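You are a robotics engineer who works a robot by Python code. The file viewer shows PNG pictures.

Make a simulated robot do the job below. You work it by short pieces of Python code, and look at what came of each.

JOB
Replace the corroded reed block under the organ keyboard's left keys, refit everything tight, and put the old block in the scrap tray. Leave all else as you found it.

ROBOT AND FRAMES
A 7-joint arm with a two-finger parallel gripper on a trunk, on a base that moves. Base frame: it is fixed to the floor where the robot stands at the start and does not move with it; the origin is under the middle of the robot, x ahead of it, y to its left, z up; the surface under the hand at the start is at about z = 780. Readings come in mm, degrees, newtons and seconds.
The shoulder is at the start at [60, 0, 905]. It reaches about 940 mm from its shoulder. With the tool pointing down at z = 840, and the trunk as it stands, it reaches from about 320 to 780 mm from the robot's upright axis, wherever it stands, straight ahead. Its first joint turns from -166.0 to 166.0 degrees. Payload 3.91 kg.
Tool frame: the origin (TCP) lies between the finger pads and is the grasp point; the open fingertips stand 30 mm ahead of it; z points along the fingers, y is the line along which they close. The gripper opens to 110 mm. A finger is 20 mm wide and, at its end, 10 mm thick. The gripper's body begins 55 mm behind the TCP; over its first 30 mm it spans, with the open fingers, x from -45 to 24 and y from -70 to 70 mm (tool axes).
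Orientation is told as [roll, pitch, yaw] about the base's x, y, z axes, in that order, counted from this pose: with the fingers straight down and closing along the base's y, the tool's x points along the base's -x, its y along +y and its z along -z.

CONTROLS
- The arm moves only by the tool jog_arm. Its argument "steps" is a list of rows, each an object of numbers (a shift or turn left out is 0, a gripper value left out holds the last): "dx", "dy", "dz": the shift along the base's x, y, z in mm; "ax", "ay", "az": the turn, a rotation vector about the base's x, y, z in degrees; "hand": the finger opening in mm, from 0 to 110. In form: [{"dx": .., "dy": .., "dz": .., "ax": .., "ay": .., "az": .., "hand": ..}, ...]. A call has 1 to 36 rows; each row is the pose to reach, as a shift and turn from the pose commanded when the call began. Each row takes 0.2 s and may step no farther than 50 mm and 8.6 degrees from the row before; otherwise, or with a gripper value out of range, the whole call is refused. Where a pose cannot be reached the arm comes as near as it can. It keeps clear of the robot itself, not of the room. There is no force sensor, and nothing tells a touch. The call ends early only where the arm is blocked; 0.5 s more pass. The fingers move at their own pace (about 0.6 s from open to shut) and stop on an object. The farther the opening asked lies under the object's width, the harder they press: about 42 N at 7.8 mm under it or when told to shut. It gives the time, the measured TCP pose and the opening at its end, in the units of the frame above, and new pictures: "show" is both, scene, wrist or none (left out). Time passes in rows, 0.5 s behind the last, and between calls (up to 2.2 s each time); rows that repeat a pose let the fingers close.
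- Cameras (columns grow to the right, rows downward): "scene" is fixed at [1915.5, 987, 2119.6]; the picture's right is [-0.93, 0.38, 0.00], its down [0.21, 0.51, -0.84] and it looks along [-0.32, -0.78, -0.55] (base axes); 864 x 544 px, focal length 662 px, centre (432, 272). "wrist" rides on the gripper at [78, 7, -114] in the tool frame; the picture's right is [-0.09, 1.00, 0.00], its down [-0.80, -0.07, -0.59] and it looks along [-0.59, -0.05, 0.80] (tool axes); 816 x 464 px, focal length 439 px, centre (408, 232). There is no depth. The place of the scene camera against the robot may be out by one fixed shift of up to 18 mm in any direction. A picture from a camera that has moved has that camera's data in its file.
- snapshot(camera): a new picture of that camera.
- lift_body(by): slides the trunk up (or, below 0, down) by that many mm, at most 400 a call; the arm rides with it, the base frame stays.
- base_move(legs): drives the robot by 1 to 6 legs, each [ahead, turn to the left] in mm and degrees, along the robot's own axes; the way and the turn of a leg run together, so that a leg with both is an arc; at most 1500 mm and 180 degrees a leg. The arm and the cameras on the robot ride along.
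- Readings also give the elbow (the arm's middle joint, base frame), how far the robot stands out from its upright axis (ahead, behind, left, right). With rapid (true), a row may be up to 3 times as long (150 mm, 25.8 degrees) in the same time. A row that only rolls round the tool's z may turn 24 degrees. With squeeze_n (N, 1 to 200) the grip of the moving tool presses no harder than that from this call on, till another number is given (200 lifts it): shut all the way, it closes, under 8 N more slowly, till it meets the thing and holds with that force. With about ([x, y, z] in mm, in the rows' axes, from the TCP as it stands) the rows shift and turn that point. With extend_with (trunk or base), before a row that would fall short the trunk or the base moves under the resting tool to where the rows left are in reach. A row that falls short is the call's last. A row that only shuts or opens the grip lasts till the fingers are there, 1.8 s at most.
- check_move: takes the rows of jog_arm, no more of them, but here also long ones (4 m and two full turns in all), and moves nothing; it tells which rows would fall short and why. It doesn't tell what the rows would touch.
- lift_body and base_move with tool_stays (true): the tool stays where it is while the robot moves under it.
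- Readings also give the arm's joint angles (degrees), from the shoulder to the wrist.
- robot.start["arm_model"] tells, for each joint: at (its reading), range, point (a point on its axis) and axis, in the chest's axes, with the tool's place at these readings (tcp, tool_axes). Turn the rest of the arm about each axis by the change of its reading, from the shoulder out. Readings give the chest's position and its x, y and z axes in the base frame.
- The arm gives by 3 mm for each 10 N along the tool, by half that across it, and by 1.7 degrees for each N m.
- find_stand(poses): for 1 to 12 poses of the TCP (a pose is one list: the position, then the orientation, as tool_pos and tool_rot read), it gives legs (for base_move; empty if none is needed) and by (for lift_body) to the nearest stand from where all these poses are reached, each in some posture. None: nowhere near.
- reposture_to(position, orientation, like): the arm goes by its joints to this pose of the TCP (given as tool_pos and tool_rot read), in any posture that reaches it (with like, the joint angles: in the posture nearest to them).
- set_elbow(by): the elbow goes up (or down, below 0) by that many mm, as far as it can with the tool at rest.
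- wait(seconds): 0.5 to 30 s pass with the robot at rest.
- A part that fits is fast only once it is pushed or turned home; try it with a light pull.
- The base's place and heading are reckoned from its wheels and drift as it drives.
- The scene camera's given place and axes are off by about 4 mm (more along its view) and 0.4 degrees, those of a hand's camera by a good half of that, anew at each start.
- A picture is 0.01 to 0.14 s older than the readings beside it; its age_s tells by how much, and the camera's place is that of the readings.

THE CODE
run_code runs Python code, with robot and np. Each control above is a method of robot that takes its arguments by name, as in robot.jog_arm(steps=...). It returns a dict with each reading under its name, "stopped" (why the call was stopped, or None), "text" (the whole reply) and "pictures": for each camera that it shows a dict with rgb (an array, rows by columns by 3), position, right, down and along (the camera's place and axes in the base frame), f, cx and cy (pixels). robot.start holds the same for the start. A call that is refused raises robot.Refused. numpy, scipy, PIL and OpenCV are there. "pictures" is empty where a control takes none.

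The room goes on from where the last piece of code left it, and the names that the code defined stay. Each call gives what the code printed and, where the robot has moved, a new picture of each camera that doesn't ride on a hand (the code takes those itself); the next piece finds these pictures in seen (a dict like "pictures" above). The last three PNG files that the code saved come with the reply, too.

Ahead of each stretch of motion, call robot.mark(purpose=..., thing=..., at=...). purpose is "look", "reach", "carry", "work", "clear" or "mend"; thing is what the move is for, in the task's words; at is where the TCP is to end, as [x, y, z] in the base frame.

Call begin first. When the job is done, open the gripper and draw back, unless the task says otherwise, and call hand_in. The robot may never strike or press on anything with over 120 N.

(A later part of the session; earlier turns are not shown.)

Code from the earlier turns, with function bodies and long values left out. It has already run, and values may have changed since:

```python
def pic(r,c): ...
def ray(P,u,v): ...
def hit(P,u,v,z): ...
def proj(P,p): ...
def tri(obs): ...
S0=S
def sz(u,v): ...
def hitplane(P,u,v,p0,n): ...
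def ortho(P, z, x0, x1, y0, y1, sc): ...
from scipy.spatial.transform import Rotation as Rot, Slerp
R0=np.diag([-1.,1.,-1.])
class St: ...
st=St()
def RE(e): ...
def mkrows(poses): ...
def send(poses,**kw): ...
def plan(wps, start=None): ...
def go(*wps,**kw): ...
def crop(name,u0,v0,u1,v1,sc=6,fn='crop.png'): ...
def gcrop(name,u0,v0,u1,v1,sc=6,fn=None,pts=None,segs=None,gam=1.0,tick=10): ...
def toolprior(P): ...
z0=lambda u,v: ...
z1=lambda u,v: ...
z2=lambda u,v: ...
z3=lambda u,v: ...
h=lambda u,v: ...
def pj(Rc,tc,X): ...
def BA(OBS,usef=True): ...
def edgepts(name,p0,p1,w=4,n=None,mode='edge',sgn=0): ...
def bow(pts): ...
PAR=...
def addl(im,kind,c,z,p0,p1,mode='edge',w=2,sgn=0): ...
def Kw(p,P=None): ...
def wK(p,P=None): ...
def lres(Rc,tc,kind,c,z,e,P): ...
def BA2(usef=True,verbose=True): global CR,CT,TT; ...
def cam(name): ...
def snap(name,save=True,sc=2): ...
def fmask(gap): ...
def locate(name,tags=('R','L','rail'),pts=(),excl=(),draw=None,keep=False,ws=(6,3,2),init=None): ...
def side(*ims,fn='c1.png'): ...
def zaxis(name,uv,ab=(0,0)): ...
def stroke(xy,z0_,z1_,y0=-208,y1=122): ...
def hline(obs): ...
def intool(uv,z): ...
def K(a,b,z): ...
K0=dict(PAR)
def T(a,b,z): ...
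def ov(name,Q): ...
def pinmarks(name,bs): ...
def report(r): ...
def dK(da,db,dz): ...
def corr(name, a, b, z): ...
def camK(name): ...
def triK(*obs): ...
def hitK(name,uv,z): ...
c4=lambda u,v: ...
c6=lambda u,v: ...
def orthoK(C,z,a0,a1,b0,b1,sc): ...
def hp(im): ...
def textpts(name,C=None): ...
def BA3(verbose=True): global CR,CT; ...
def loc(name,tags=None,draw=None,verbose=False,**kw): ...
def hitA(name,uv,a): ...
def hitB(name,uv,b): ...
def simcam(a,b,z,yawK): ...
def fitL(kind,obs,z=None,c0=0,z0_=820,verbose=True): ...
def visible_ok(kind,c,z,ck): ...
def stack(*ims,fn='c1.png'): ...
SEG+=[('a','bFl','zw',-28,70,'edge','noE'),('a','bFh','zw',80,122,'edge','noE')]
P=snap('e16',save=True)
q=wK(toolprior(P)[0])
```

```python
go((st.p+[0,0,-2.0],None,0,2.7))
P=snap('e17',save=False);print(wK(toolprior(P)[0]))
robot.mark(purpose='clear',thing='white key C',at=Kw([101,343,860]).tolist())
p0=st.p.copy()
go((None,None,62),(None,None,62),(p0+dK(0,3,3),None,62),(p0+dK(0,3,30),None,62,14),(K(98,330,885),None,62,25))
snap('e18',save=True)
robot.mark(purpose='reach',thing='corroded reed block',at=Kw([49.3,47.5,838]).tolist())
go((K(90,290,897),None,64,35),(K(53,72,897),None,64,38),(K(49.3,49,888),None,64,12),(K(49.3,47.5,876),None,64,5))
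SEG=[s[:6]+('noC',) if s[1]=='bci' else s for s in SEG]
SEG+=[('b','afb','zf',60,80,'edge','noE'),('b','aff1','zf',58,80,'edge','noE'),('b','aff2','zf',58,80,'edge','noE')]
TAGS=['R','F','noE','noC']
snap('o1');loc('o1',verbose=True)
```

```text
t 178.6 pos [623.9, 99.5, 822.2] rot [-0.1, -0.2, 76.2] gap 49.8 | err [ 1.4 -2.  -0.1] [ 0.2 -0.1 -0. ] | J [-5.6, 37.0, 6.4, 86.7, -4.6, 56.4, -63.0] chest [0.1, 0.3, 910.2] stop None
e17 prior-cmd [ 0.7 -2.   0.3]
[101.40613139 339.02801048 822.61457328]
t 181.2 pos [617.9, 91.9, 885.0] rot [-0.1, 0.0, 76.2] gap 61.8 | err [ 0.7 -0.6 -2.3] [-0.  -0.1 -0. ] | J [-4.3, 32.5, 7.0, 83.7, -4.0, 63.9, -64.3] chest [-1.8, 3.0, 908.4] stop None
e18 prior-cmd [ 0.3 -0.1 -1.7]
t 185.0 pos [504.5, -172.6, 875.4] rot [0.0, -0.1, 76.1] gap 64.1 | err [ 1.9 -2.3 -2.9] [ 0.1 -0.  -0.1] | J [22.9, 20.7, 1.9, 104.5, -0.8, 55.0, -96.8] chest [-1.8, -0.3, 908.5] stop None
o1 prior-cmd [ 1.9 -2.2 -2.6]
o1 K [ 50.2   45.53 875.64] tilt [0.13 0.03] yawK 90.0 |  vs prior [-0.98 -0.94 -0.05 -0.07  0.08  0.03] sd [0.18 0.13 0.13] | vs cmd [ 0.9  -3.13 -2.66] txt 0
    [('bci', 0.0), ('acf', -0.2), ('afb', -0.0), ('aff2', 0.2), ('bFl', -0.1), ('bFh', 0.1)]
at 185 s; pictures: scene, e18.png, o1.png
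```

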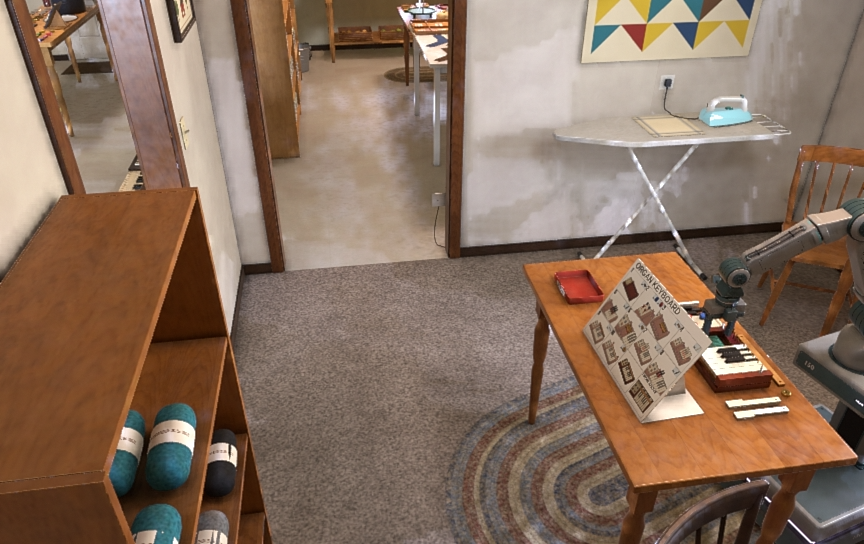

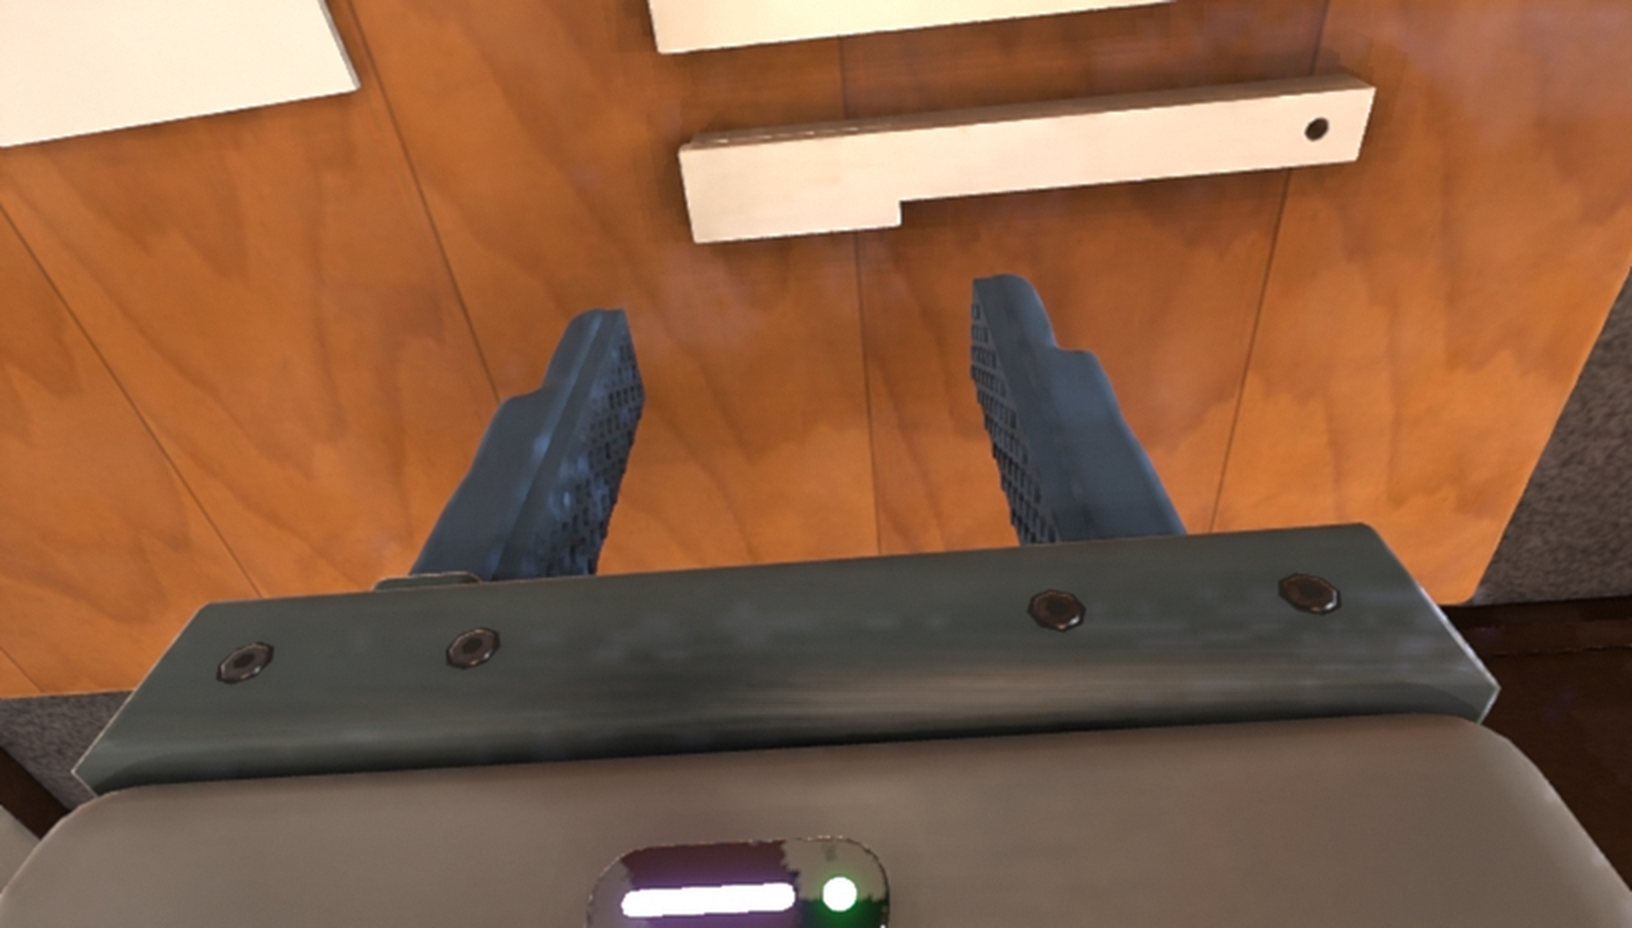

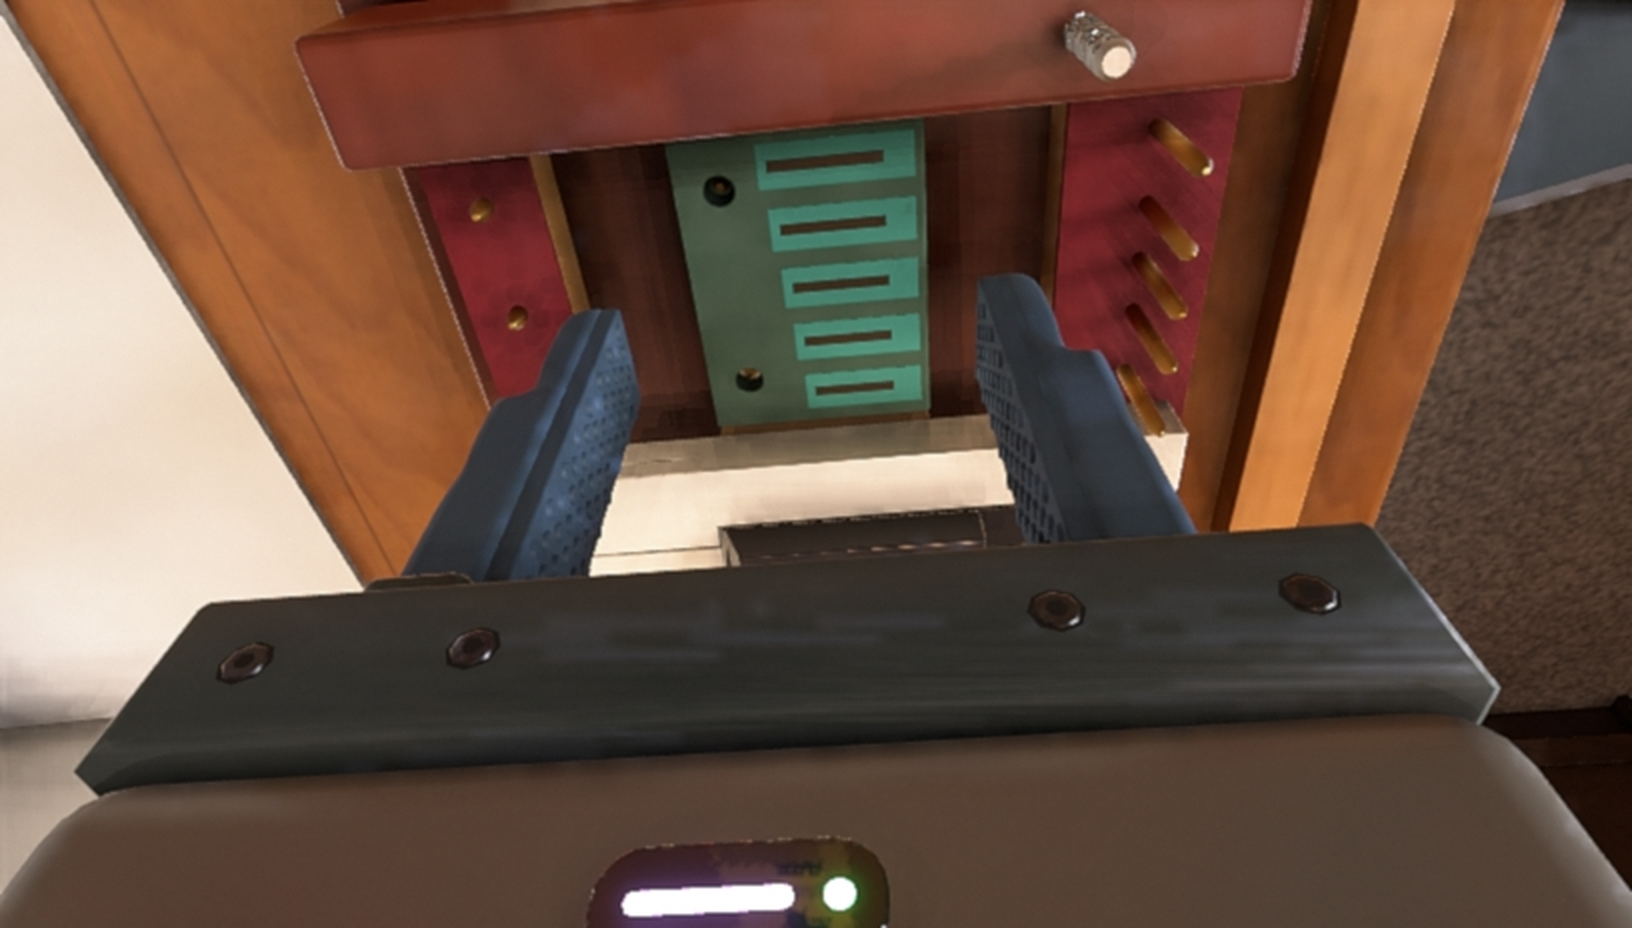

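```python
print('hole1',triK(('o1',h(719,191)),('e15',h(962,152))),'hole2',triK(('o1',h(749,380)),('e6',h(957,265))))
ZB=816.5
print(hitK('o1',h(719,191),ZB),hitK('o1',h(749,380),ZB))
print('front',fitL('b',[('o1',h(668,155),h(718,418))],ZB),'back',fitL('b',[('o1',h(925,128),h(930,402))],ZB),'right',fitL('a',[('o1',h(730,426),h(920,411))],ZB))
go((corr('o1',49.4,47.5,850),None,64,9),(corr('o1',49.4,47.5,838),None,64,4))
snap('o2');loc('o2',verbose=True)
```

```text
hole1 ([64.54, 24.98, 819.63], [[-0.0, -0.1], [0.0, 0.1]]) hole2 ([64.65, 69.07, 818.55], [[0.2, 0.3], [-0.2, -0.3]])
[ 64.98  26.06 816.5 ] [ 64.99  70.11 816.5 ]
front (np.float64(74.09), 816.5, np.float64(0.08)) back (np.float64(23.78), 816.5, np.float64(0.1)) right (np.float64(82.25), 816.5, np.float64(0.09))
t 186.8 pos [502.6, -170.6, 837.7] rot [0.1, -0.1, 76.1] gap 64.1 | err [ 0.3 -2.4 -3. ] [ 0.1  0.1 -0.1] | J [22.7, 23.4, 2.0, 107.3, -1.0, 49.5, -96.4] chest [-1.8, -0.4, 908.5] stop None
o2 prior-cmd [ 0.4 -2.4 -2.6]
o2 K [ 48.29  47.49 838.81] tilt [0.17 0.03] yawK 89.95 |  vs prior [-0.56 -0.5   0.71 -0.04  0.03  0.04] sd [0.93 0.19 1.15] | vs cmd [-0.18 -2.87 -1.85] txt 0
    [('bci', 0.0), ('acf', -0.1), ('aff2', 2.2)]
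at 187 s; pictures: scene, o2.png
```

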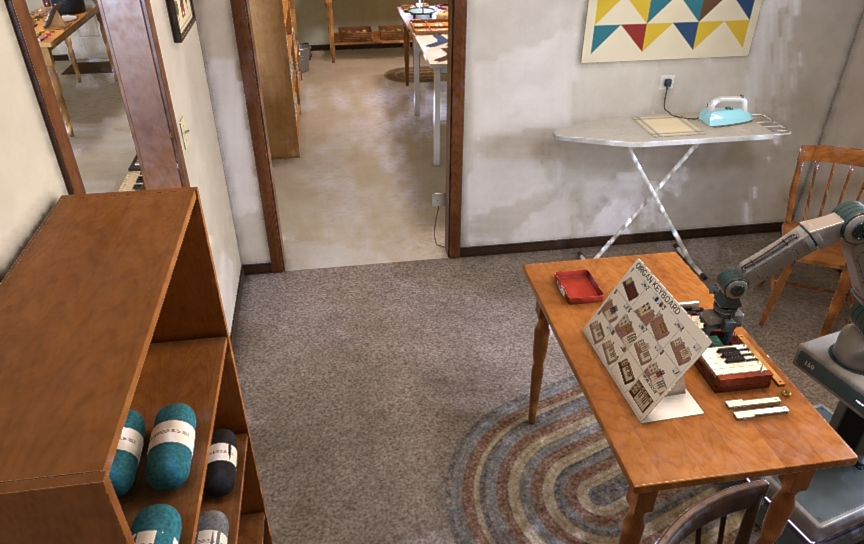

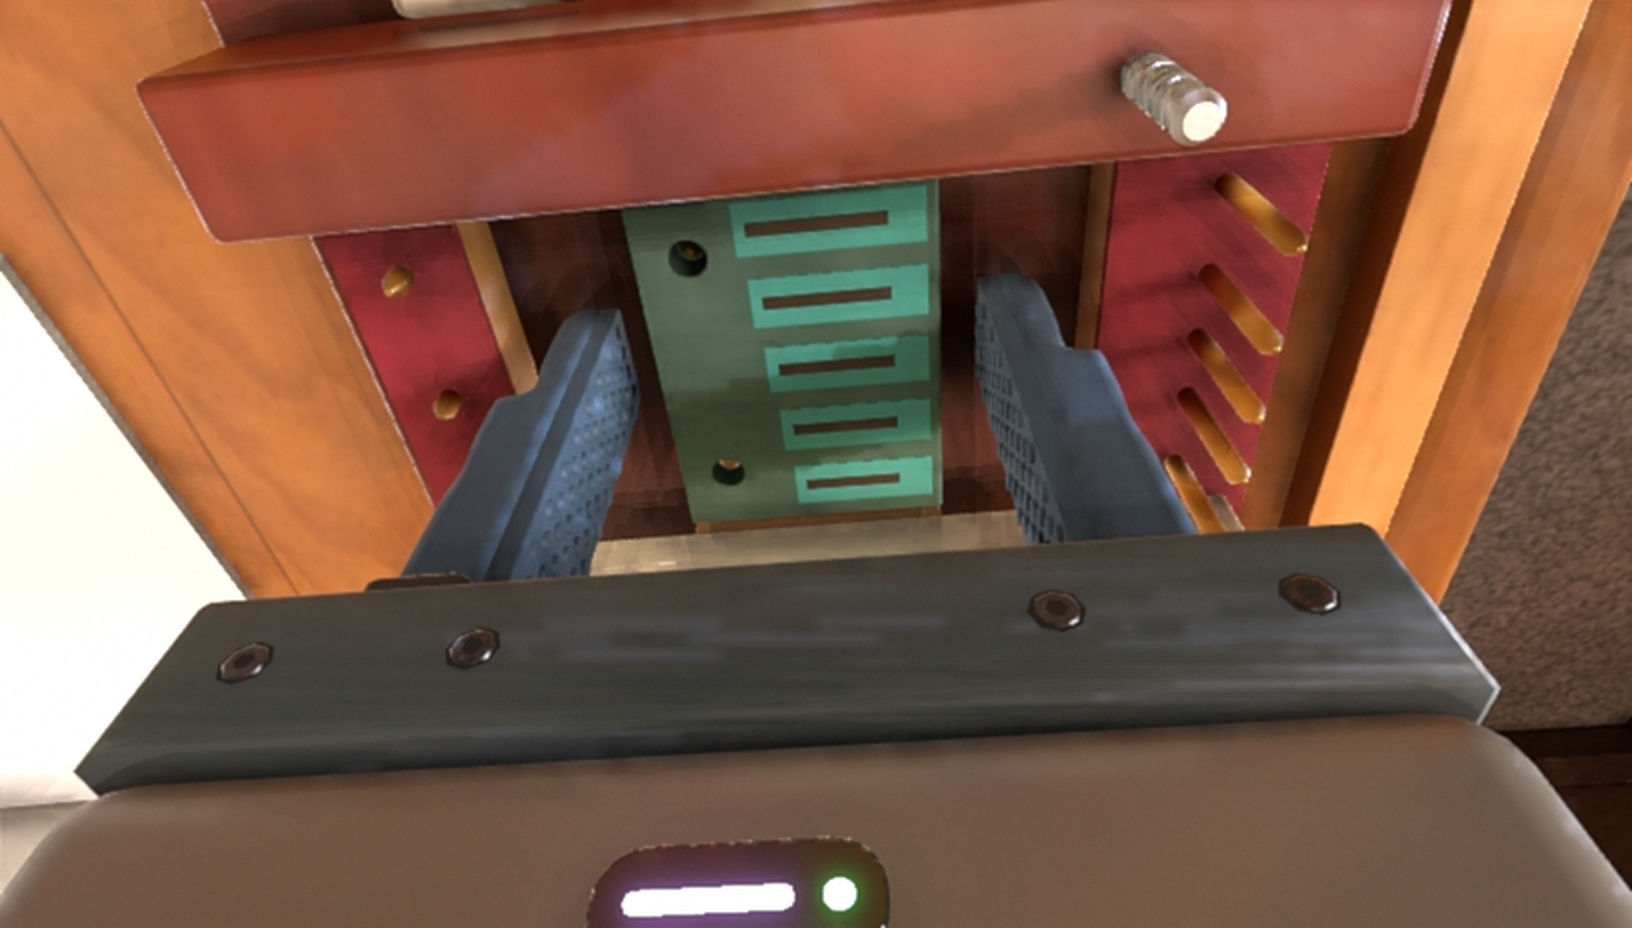

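```python
print('felt rear',fitL('b',[('o1',h(1242,95),h(1225,230)),('o2',h(1330,150),h(1310,225))],818.3,c0=-32))
SEG+=[('b','afb','zf',20,35,'edge','noC'),('b','aff1','zf',20,40,'edge','noC'),('b','aff2','zf',20,40,'edge','noC')]
loc('o1',verbose=True);loc('o2',verbose=True,draw='c1.png')
print(triK(('o1',h(1117,61)),('o2',h(1202,121)),('e10',h(1490,50)),('e15',h(1373,32)),('k1',h(580,160))))
print('front',fitL('b',[('o1',h(668,155),h(718,418)),('o2',h(625,220),h(693,515))]),'back',fitL('b',[('o1',h(925,128),h(930,402)),('o2',h(938,188),h(941,495))]),'right',fitL('a',[('o1',h(730,426),h(920,411)),('o2',h(705,523),h(930,506))]))
print('hole1',triK(('o1',h(719,191)),('o2',h(687,258)),('e15',h(962,152))),'hole2',triK(('o1',h(749,380)),('o2',h(728,471)),('e6',h(957,265))))
```

```text
felt rear (np.float64(-35.37), 818.3, np.float64(1.13))
o1 K [ 50.15  45.56 875.55] tilt [0.11 0.02] yawK 90.01 |  vs prior [-1.02 -0.9  -0.13 -0.06  0.06  0.04] sd [0.17 0.13 0.11] | vs cmd [ 0.86 -3.09 -2.75] txt 0
    [('bci', -0.0), ('acf', -0.4), ('afb', -0.0), ('aff2', 0.0), ('bFl', -0.0), ('bFh', 0.1), ('afb', -0.0), ('aff1', 0.8), ('aff2', 0.1)]
o2 K [ 48.61  47.8  837.86] tilt [0.2 0.1] yawK 90.0 |  vs prior [-0.18 -0.28 -0.25 -0.1   0.07  0.09] sd [0.11 0.08 0.14] | vs cmd [ 0.21 -2.65 -2.81] txt 0
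    [('bci', 0.0), ('acf', -1.3), ('aff2', 1.6), ('afb', -0.0), ('aff1', 0.0), ('aff2', 1.9)]
([-0.2, -0.1, 854.92], [[0.5, 0.5], [0.8, -0.6], [-0.2, 0.1], [-0.7, 0.0], [-0.1, 0.2]])
front (np.float64(74.19), np.float64(815.72), np.float64(0.09)) back (np.float64(23.86), np.float64(817.61), np.float64(0.14)) right (np.float64(81.85), np.float64(817.1), np.float64(0.09))
hole1 ([64.51, 25.08, 819.2], [[0.1, -0.2], [-0.0, 0.3], [-0.1, -0.0]]) hole2 ([64.65, 69.45, 817.55], [[0.3, -0.1], [0.2, 0.6], [-0.4, -0.4]])
at 187 s; pictures: c1.png
```

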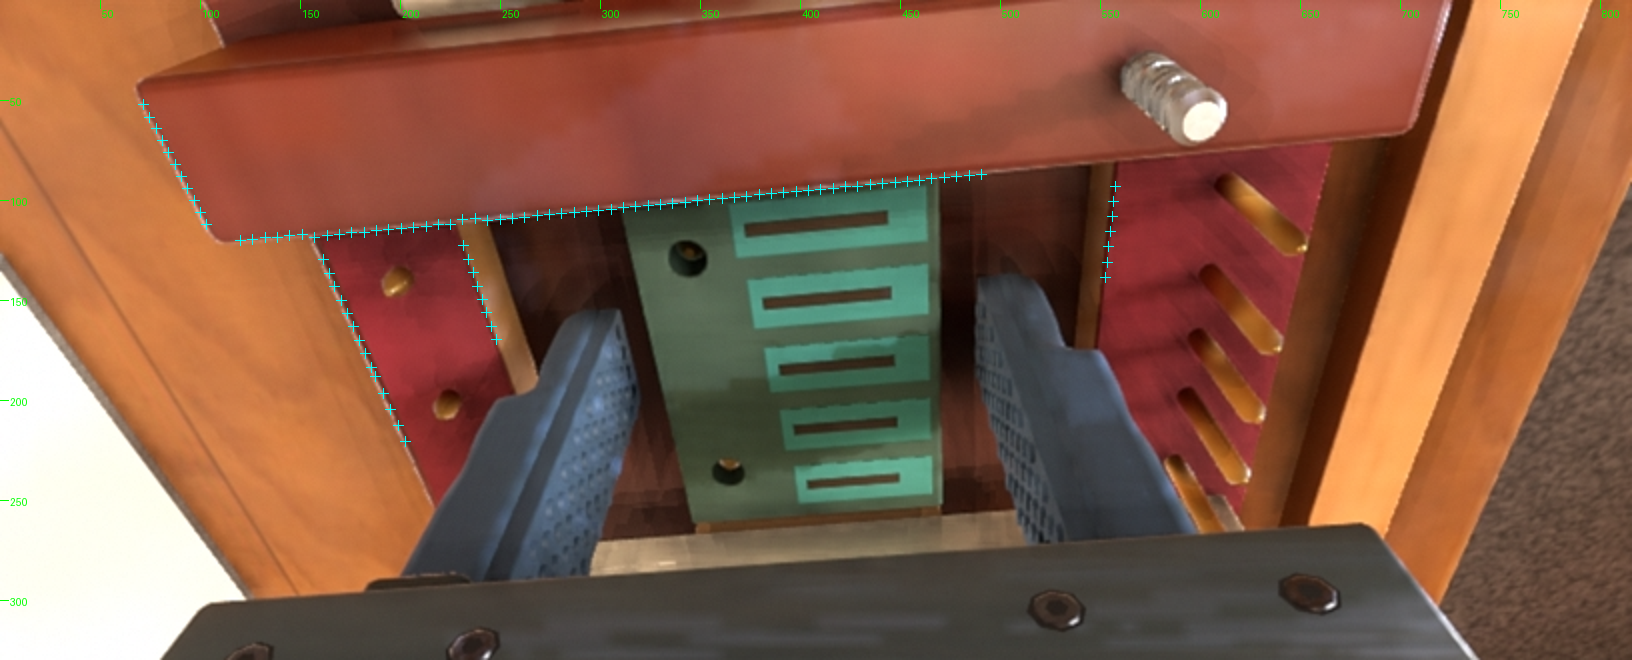

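```python
SEG=[s for s in SEG if not(s[1]=='aff2' and s[6]=='noC')]
_vis2=visible_ok
def visible_ok(kind,c,z,ck):
    if c=='aff2': return ck[0]>75
    return _vis2(kind,c,z,ck)
go((corr('o2',49.0,47.6,837.8),None,0),(None,None,0))
snap('o3',save=False);loc('o3')
robot.mark(purpose='work',thing='corroded reed block: pull off its dowels',at=Kw([49,47.6,860]).tolist())
go((st.p+[0,0,4],None,0,2))
snap('o4',save=False);loc('o4')
stack(*[gcrop(k,60,0,740,290,2) for k in('o3','o4')],fn='c2.png')
```

```text
t 187.9 pos [503.7, -170.2, 836.6] rot [0.0, -0.1, 76.1] gap 48.6 | err [ 1.1 -1.7 -4. ] [ 0.1 -0.  -0.1] | J [22.6, 23.4, 2.0, 107.4, -1.1, 49.4, -96.3] chest [-1.8, -0.3, 908.5] stop None
o3 prior-cmd [-0.  -1.2 -3.6]
o3 K [ 48.51  48.24 838.08] tilt [0.06 0.02] yawK 89.94 |  vs prior [-0.12 -0.66  1.04 -0.09 -0.02  0.  ] sd [0.11 0.08 0.14] | vs cmd [-0.12 -1.91 -2.53] txt 0
t 188.6 pos [503.8, -170.6, 841.2] rot [0.0, -0.1, 76.1] gap 48.6 | err [ 1.2 -2.1 -3.4] [ 0.1 -0.  -0.1] | J [22.7, 23.1, 2.0, 107.2, -1.0, 49.9, -96.4] chest [-1.8, -0.3, 908.5] stop None
o4 prior-cmd [ 0.3 -1.5 -2.6]
o4 K [ 48.57  47.9  841.67] tilt [0.03 0.06] yawK 89.93 |  vs prior [-0.42 -0.74 -0.34 -0.07 -0.02  0.02] sd [0.12 0.08 0.15] | vs cmd [-0.14 -2.25 -2.94] txt 0
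at 189 s; pictures: scene, c2.png
```

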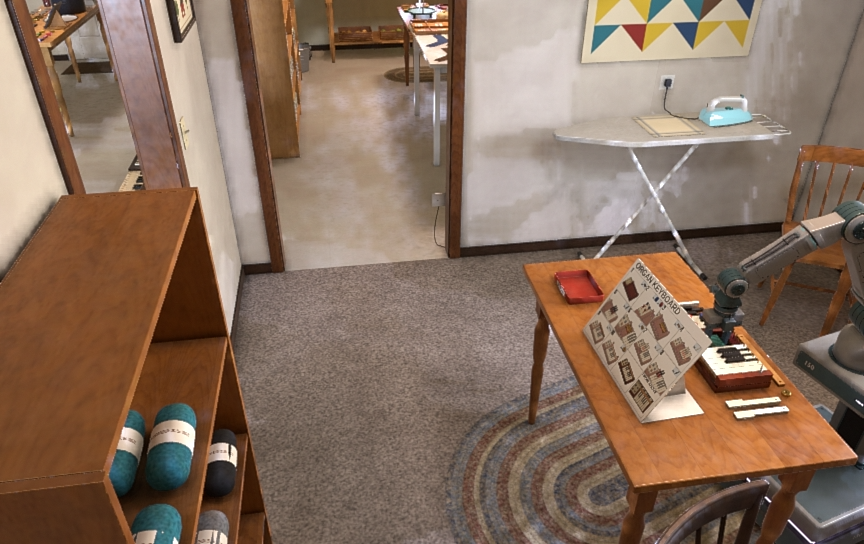

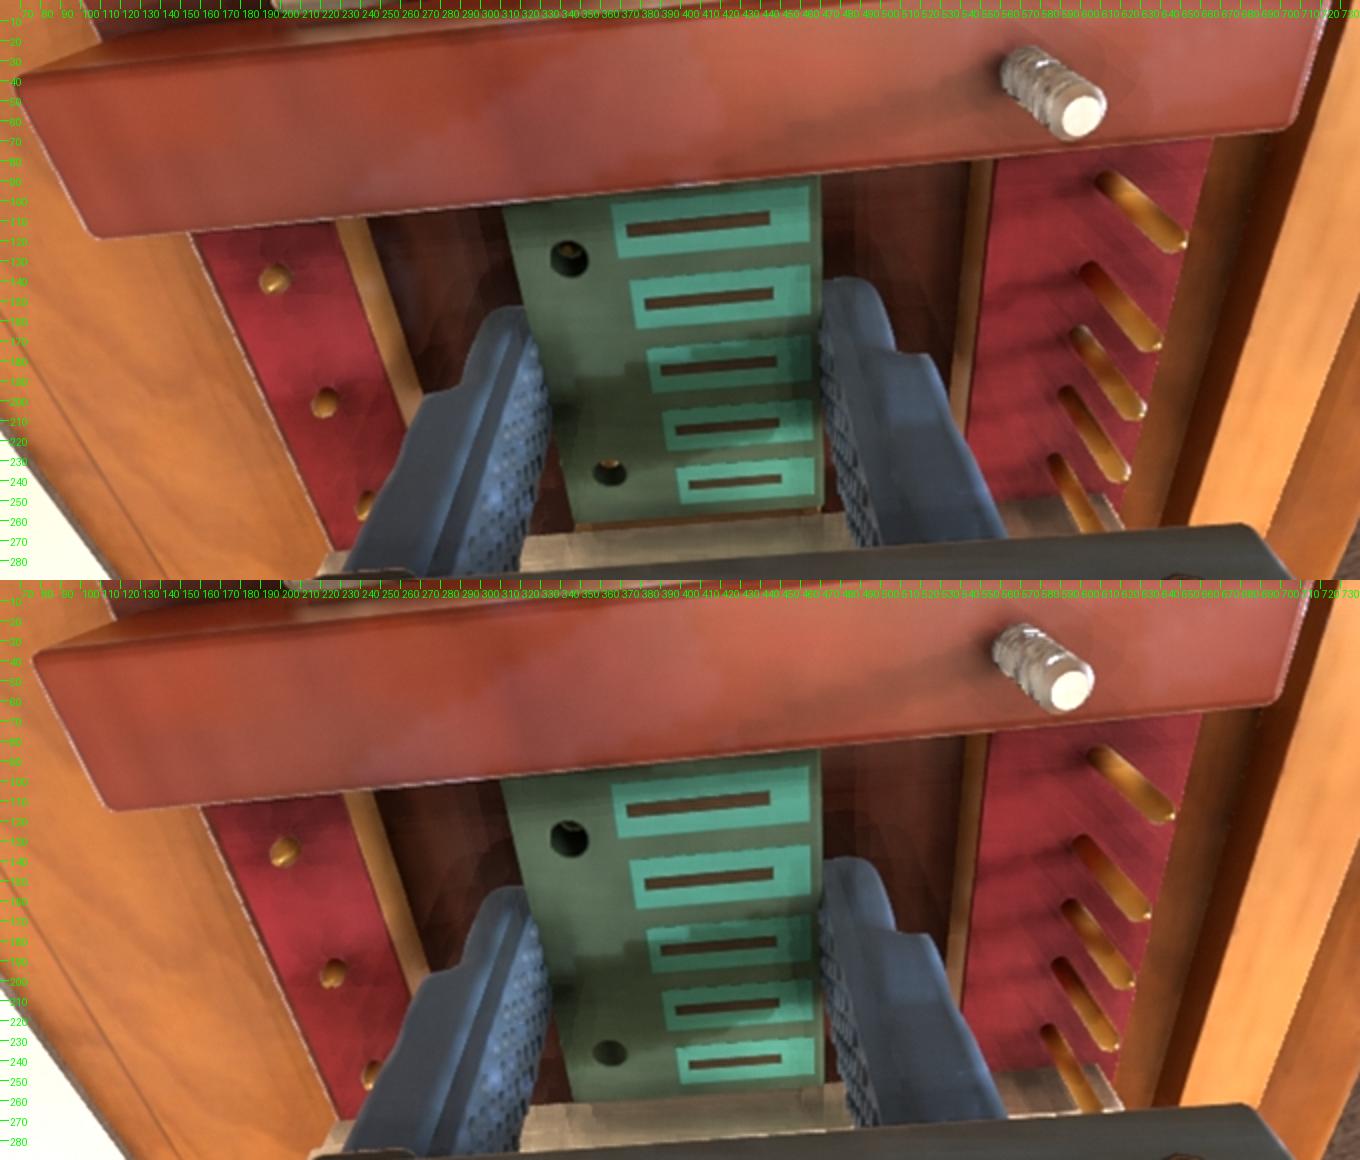

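```python
robot.mark(purpose='carry',thing='corroded reed block',at=[685,-590,815])
go((st.p+[0,0,32],None,0,5.5),(st.p+[0,0,60],None,0,14))
snap('o5',save=False);loc('o5')
for uv,q in((sz(968,460),Kw([0,0,859.8],K0)),(sz(1163,685),Kw([0,212.8,859.8],K0))): print('shift',(q-hit(S0,*uv,q[2])).round(1))
sh=np.array([0,0,0.])
for uv in[(122,213),(290,200),(370,325),(190,345)]: print('rim',hit(S0,*sz(*uv),805).round(),wK(hit(S0,*sz(*uv),805)).round())
for uv in[(195,372),(362,358)]: print('foot',hit(S0,*sz(*uv),779).round(),wK(hit(S0,*sz(*uv),779)).round())
gcrop(S0,545,260,615,315,14,'c1.png');gcrop('w2',720,300,816,450,8,'c2.png')
print(hitK('w2',h(1490,652),779),hitK('w2',h(1625,645),779),hitK('w2',h(1500,696),805),hitK('w2',h(1625,688),805))
```

```text
t 190.6 pos [504.2, -169.6, 902.8] rot [0.0, -0.1, 76.1] gap 48.6 | err [ 1.6 -1.1 -1.8] [ 0.1 -0.  -0.1] | J [22.8, 18.6, 2.3, 102.6, -0.9, 58.9, -96.4] chest [-1.7, -0.3, 908.5] stop None
o5 prior-cmd [ 1.6 -0.9 -1.7]
o5 K [ 49.55  48.31 903.2 ] tilt [ 0.16 -0.12] yawK 89.95 |  vs prior [-0.67 -1.19  0.34  0.12  0.06  0.04] sd [0.2  0.16 0.13] | vs cmd [ 0.91 -2.09 -1.41] txt 0
shift [ -5.1 -16.2   0. ]
shift [ -5.1 -17.1   0. ]
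rim [ 741. -707.  805.] [ 408. -416.  805.]
rim [ 618. -675.  805.] [ 281. -414.  805.]
rim [ 656. -519.  805.] [ 281. -254.  805.]
rim [ 784. -546.  805.] [ 412. -249.  805.]
foot [ 776. -547.  779.] [ 404. -253.  779.]
foot [ 660. -518.  779.] [ 284. -251.  779.]
[ 309.61 -266.53  779.  ] [ 372.48 -266.61  779.  ] [ 298.44 -266.16  805.  ] [ 353.25 -264.89  805.  ]
at 191 s; pictures: scene, c1.png, c2.png
```

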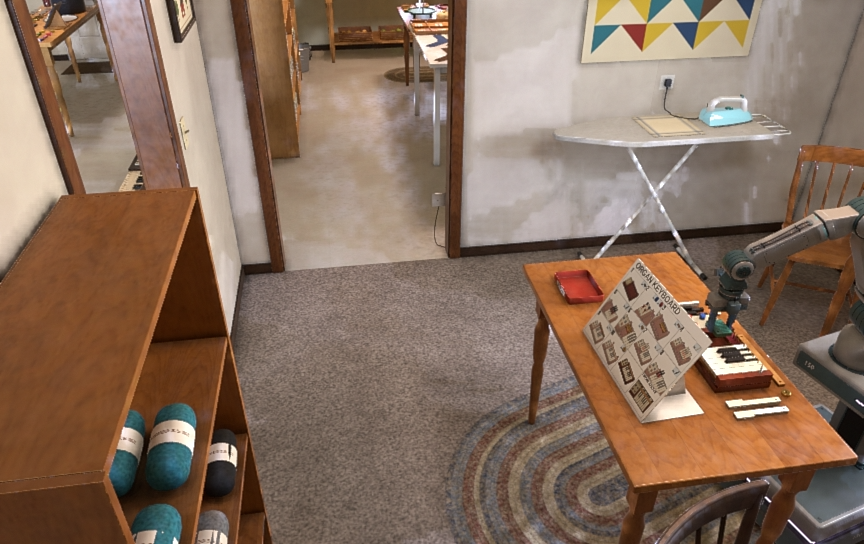

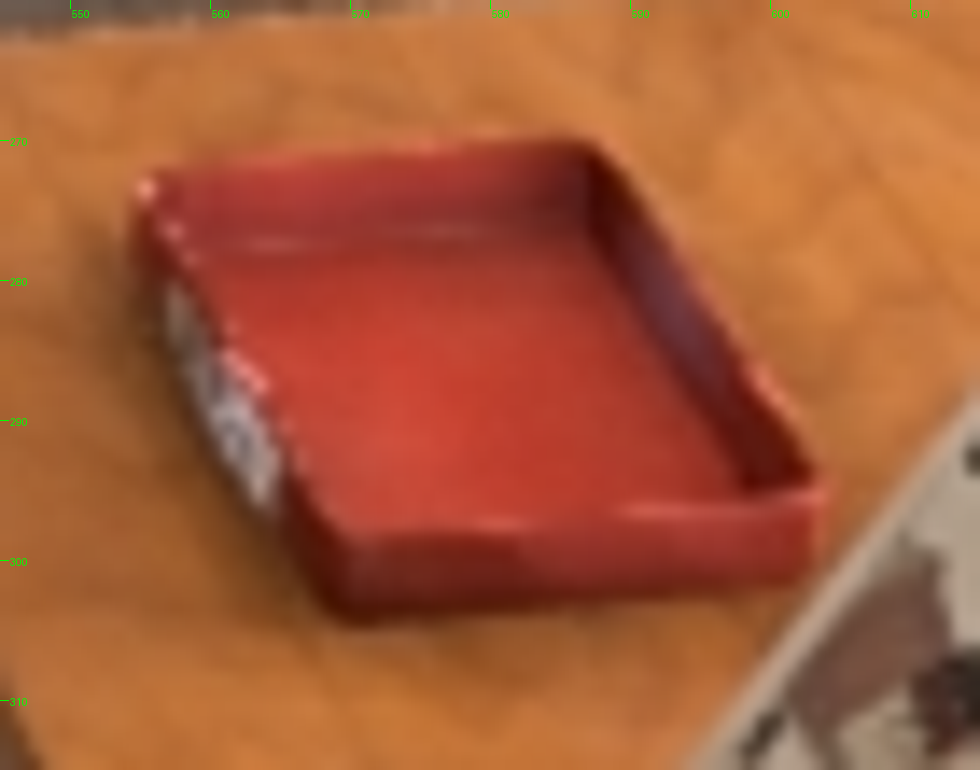

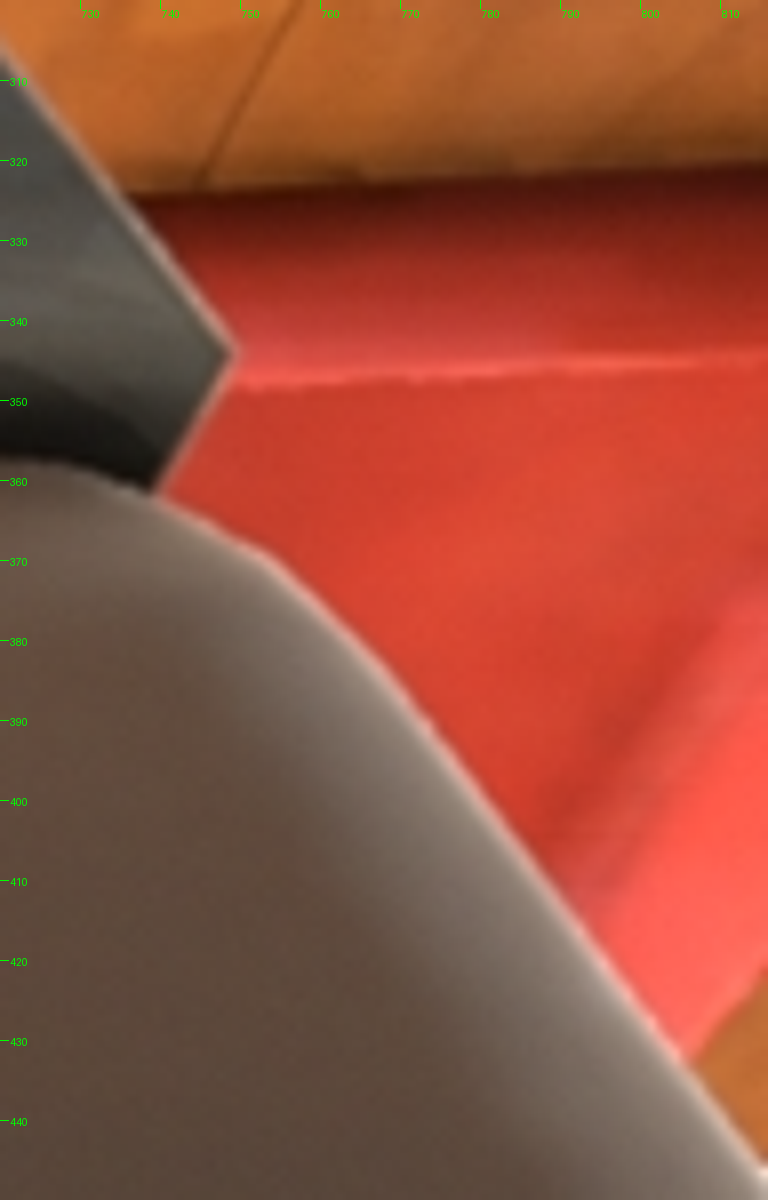

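```python
def leanR(yaw,th,bear):
    ax=np.array([np.sin(np.radians(bear)),-np.cos(np.radians(bear)),0])   # fingers swing outward
    return Rot.from_rotvec(ax*th,degrees=True)*RE([0,0,yaw])
def chk(poses):
    rows=[]
    for p,R in poses:
        rv=(R*RE(st.e).inv()).as_rotvec(degrees=True);d=p-st.p
        rows.append(dict(dx=d[0],dy=d[1],dz=d[2],ax=rv[0],ay=rv[1],az=rv[2]))
    return robot.check_move(steps=[{k:float(v) for k,v in r.items()} for r in rows])['text']
tgt=Kw([333,-320,0]);print(tgt)
for yaw in(-41,110):
  for th in(20,28,35,42):
    R=leanR(yaw,th,-41);zt=R.as_matrix()@R0[:,2]
    p=np.array([tgt[0],tgt[1],782+7+34*np.sin(np.radians(th))])-27*zt
    print(yaw,th,p.round(),chk([(Kw([60,-250,910]),RE([0,0,(76+yaw)/2])),(p+[0,0,60],R),(p,R)]))
print(robot.find_stand(poses=[[*Kw([333,-320,816]),0,0,76]]))
print(robot.find_stand(poses=[[*Kw([333,-320,816]),0,0,76],[*Kw([49,47,838]),0,0,76],[*Kw([101,340,816]),0,0,76],[*Kw([-76,5,812]),0,0,76]]))
```

```text
[ 690.98610824 -595.82155146    0.        ]
-41 20 [ 684. -590.  826.] would fall short: row 2, 3 (row 2: the arm is stretched; short by 112.0 mm and 25.0 degrees; no clear posture reaches the last pose from here; it does with the base 200.0 mm ahead and 0.0 to the left; with extend_with the robot looks for a place from which the rows are in reach)
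-41 28 [ 681. -588.  829.] would fall short: row 2, 3 (row 2: the arm is stretched; short by 73.0 mm and 17.0 degrees; no clear posture reaches the last pose from here; it does with the base 200.0 mm ahead and 0.0 to the left; with extend_with the robot looks for a place from which the rows are in reach)
-41 35 [ 679. -586.  831.] would fall short: row 2, 3 (row 2: the arm is stretched; short by 36.0 mm and 8.0 degrees; no clear posture reaches the last pose from here; it does with the base 100.0 mm ahead and 0.0 to the left; it does with the tool turned by [-20.0, -23.0, 0.0] degrees about the base axes; with extend_with the robot looks for a place from which the rows are in reach)
-41 42 [ 677. -584.  832.] every row is in reach
110 20 [ 684. -590.  826.] would fall short: row 2, 3 (row 2: the arm is stretched; short by 112.0 mm and 11.0 degrees; no clear posture reaches the last pose from here; it does with the base 200.0 mm ahead and 0.0 to the left; with extend_with the robot looks for a place from which the rows are in reach)
110 28 [ 681. -588.  829.] would fall short: row 2, 3 (row 2: the arm is stretched; short by 77.0 mm and 9.0 degrees; no clear posture reaches the last pose from here; it does with the base 200.0 mm ahead and 0.0 to the left; with extend_with the robot looks for a place from which the rows are in reach)
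110 35 [ 679. -586.  831.] would fall short: row 2, 3 (row 2: the arm is stretched; short by 34.0 mm and 5.0 degrees; no clear posture reaches the last pose from here; it does with the base 100.0 mm ahead and 0.0 to the left; it does with the tool turned by [-14.0, -26.0, 5.0] degrees about the base axes; with extend_with the robot looks for a place from which the rows are in reach)
110 42 [ 677. -584.  832.] every row is in reach
{'stopped': None, 'text': 'legs: [[0.0, -45.0], [318.2, 0.0], [0.0, 45.0]]\nby: -100.0', 'legs': [[0.0, -45.0], [318.2, 0.0], [0.0, 45.0]], 'by': -100.0, 'pictures': {}}
{'stopped': None, 'text': 'legs: [[0.0, -36.9], [375.0, 0.0], [0.0, 36.9]]\nby: -200.0', 'legs': [[0.0, -36.9], [375.0, 0.0], [0.0, 36.9]], 'by': -200.0, 'pictures': {}}
at 191 s; pictures: scene
```

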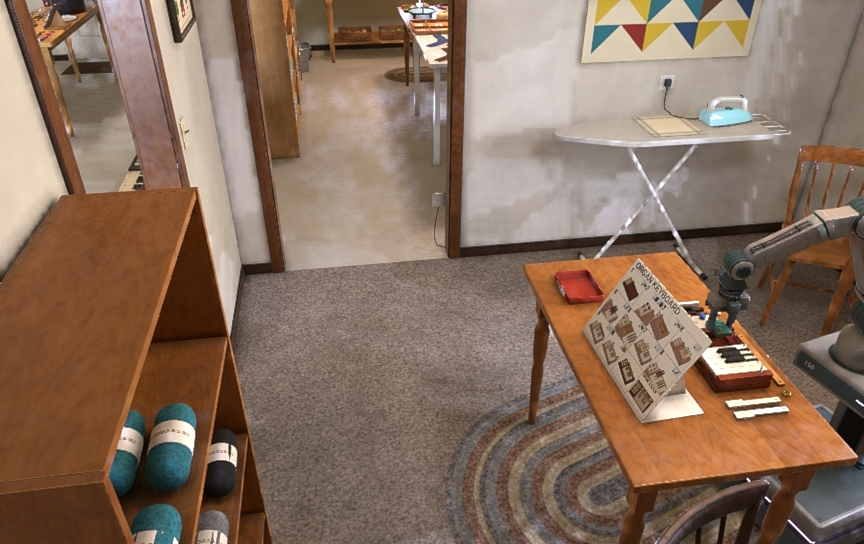

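```python
def plan2(wps,start=None):
    p,e,hh=start if start else (st.p.copy(),st.e.copy(),st.hand);out=[]
    for p1,R1,h1,stp in wps:
        Ra=RE(e);R1=R1 if R1 is not None else Ra;p1=np.array(p1,float);h1=hh if h1 is None else h1
        ang=np.degrees((R1*Ra.inv()).magnitude());n=max(1,int(np.ceil(max(np.linalg.norm(p1-p)/stp,ang/8.3)-1e-6)))
        sl=Slerp([0,1],Rot.concatenate([Ra,R1]))
        for k in range(1,n+1): out.append((p+(p1-p)*k/n,sl(k/n).as_euler('xyz',degrees=True).round(9),h1))
        p,e,hh=out[-1]
    return out
TH=44;RL=leanR(-41,TH,-41);zt=RL.as_matrix()@R0[:,2];print(zt)
cen=Kw([334,-319,0])
def over(zc): return np.array([cen[0],cen[1],zc])-27.5*zt
pathA=plan2([(Kw([49,10,910]),RE([0,0,65]),0,30),(Kw([55,-190,915]),RE([0,0,10]),0,35),(Kw([120,-255,912]),leanR(-33,12,-41),0,30),(Kw([225,-292,895]),leanR(-41,35,-41),0,30),(over(858),RL,0,22)])
print(len(pathA),over(858),over(792))
print(robot.check_move(steps=mkrows(pathA+[(over(z),RL.as_euler('xyz',degrees=True),0) for z in(830,812,792)]))['text'])
```

```text
[ 0.52426533 -0.4557369  -0.7193398 ]
24 [ 677.77838339 -582.55602735  877.78184451] [ 677.77838339 -582.55602735  811.78184451]
every row is in reach
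at 191 s; pictures: scene
```

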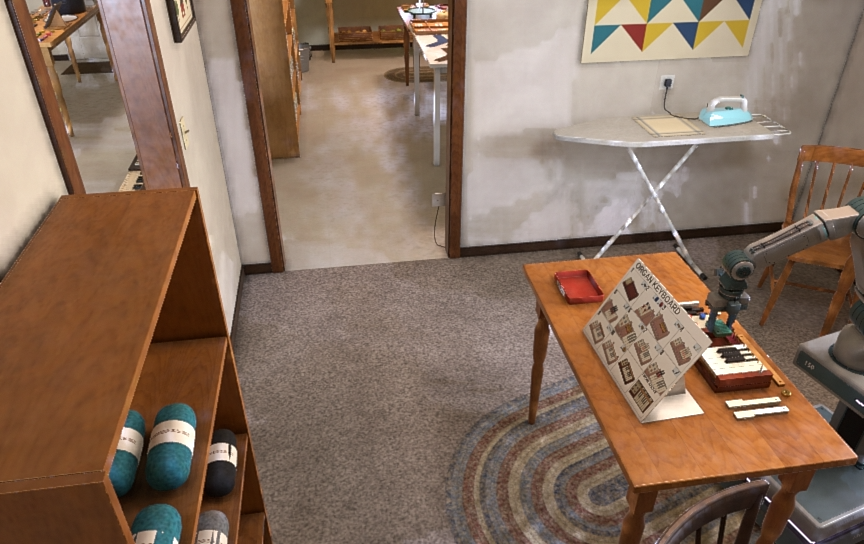

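```python
send(pathA[:17])
snap('t1')
print(st.last['elbow'])
```

```text
t 194.5 pos [546.9, -512.5, 900.9] rot [-1.5, -23.6, -36.5] gap 48.6 | err [ 0.7 -0.1 -2.6] [-0.2 -0.   0.1] | J [35.2, 43.6, -22.1, 66.9, 24.0, 49.8, -23.6] chest [-1.8, -0.4, 908.3] stop None
t1 prior-cmd [ 0.7 -0.5 -2.7]
[289.6, -176.1, 1154.7]
at 194 s; pictures: scene, t1.png
```

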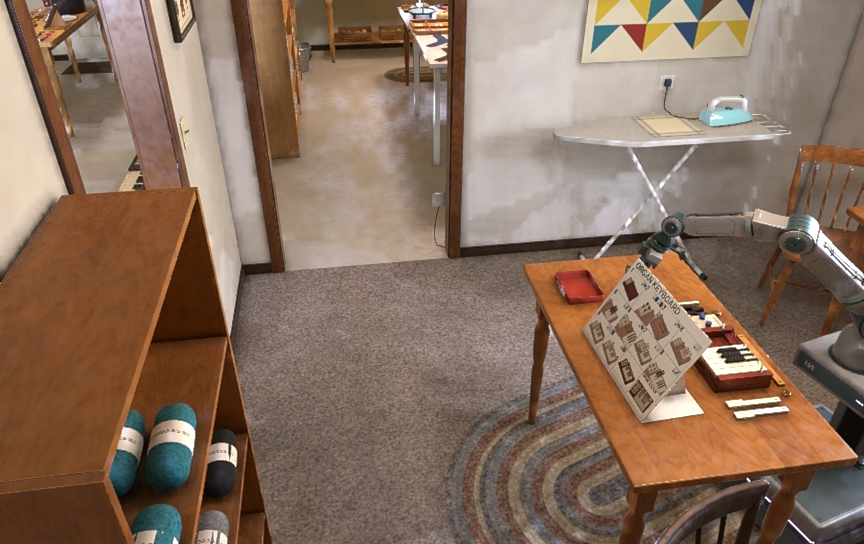

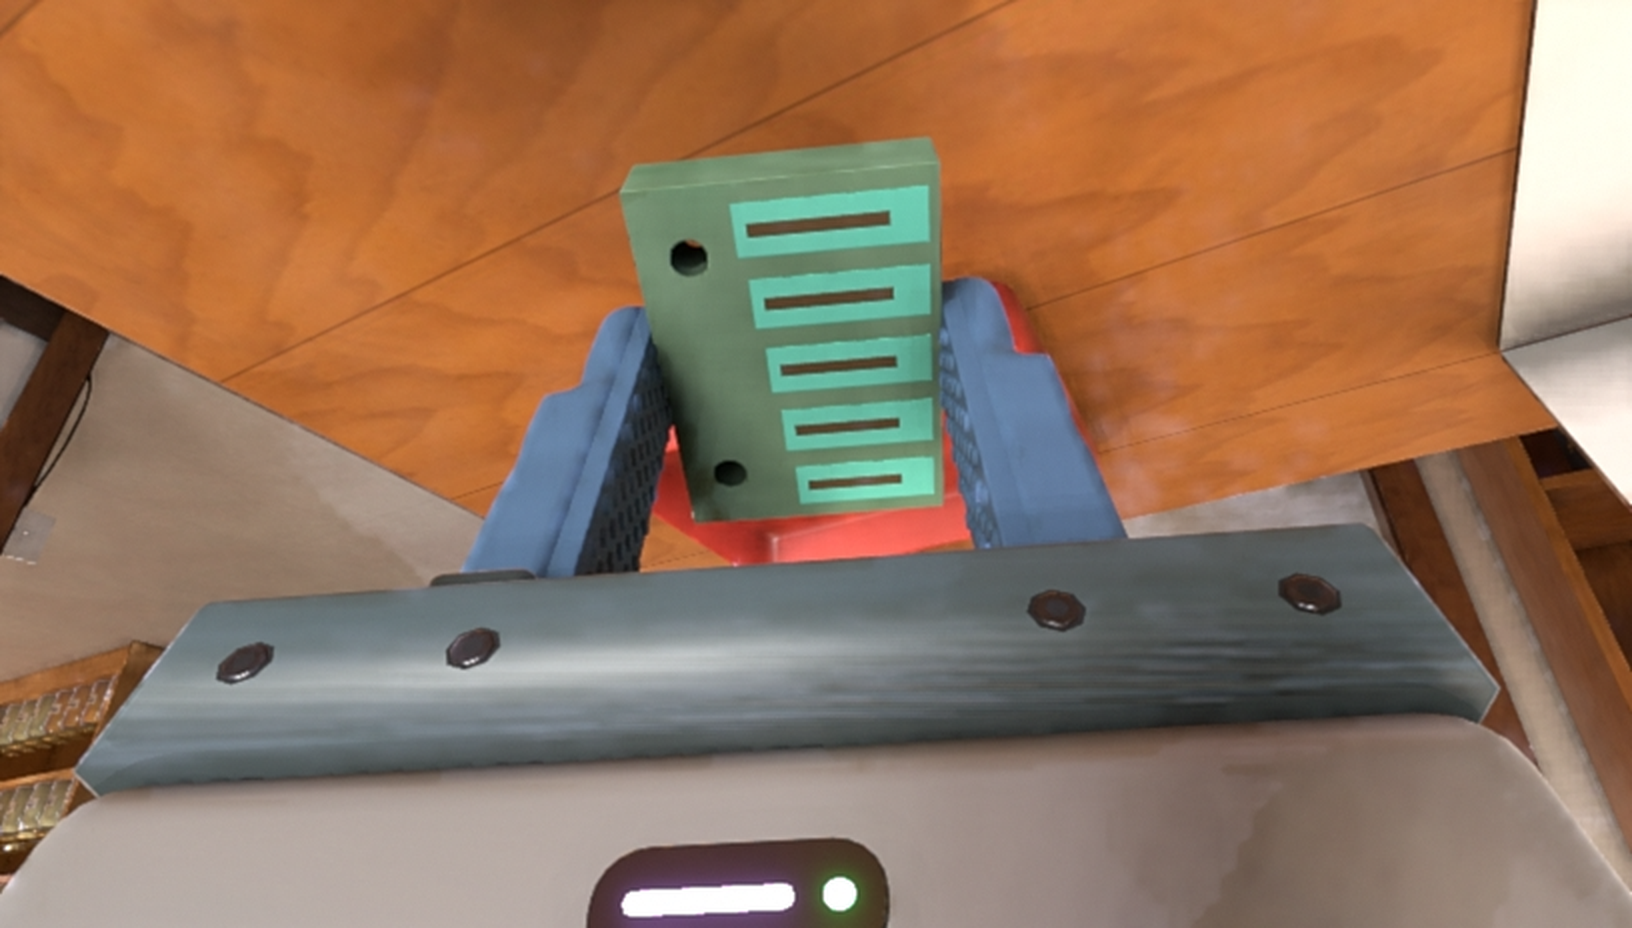

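```python
send(pathA[17:])
snap('t2');print(st.last['elbow'])
Sx=robot.snapshot(camera='scene')['pictures']['scene']
gcrop(Sx,540,210,700,330,8,'c2.png')
```

```text
t 196.4 pos [677.4, -582.7, 876.5] rot [0.1, -44.0, -41.1] gap 48.6 | err [-0.4 -0.1 -1.3] [ 0.1 -0.  -0. ] | J [37.6, 64.3, -20.8, 36.3, 28.9, 38.3, -14.3] chest [-1.8, -0.5, 908.4] stop None
t2 prior-cmd [-0.6 -0.3 -1.2]
[335.8, -229.8, 1037.3]
at 196 s; pictures: scene, t2.png, c2.png
```

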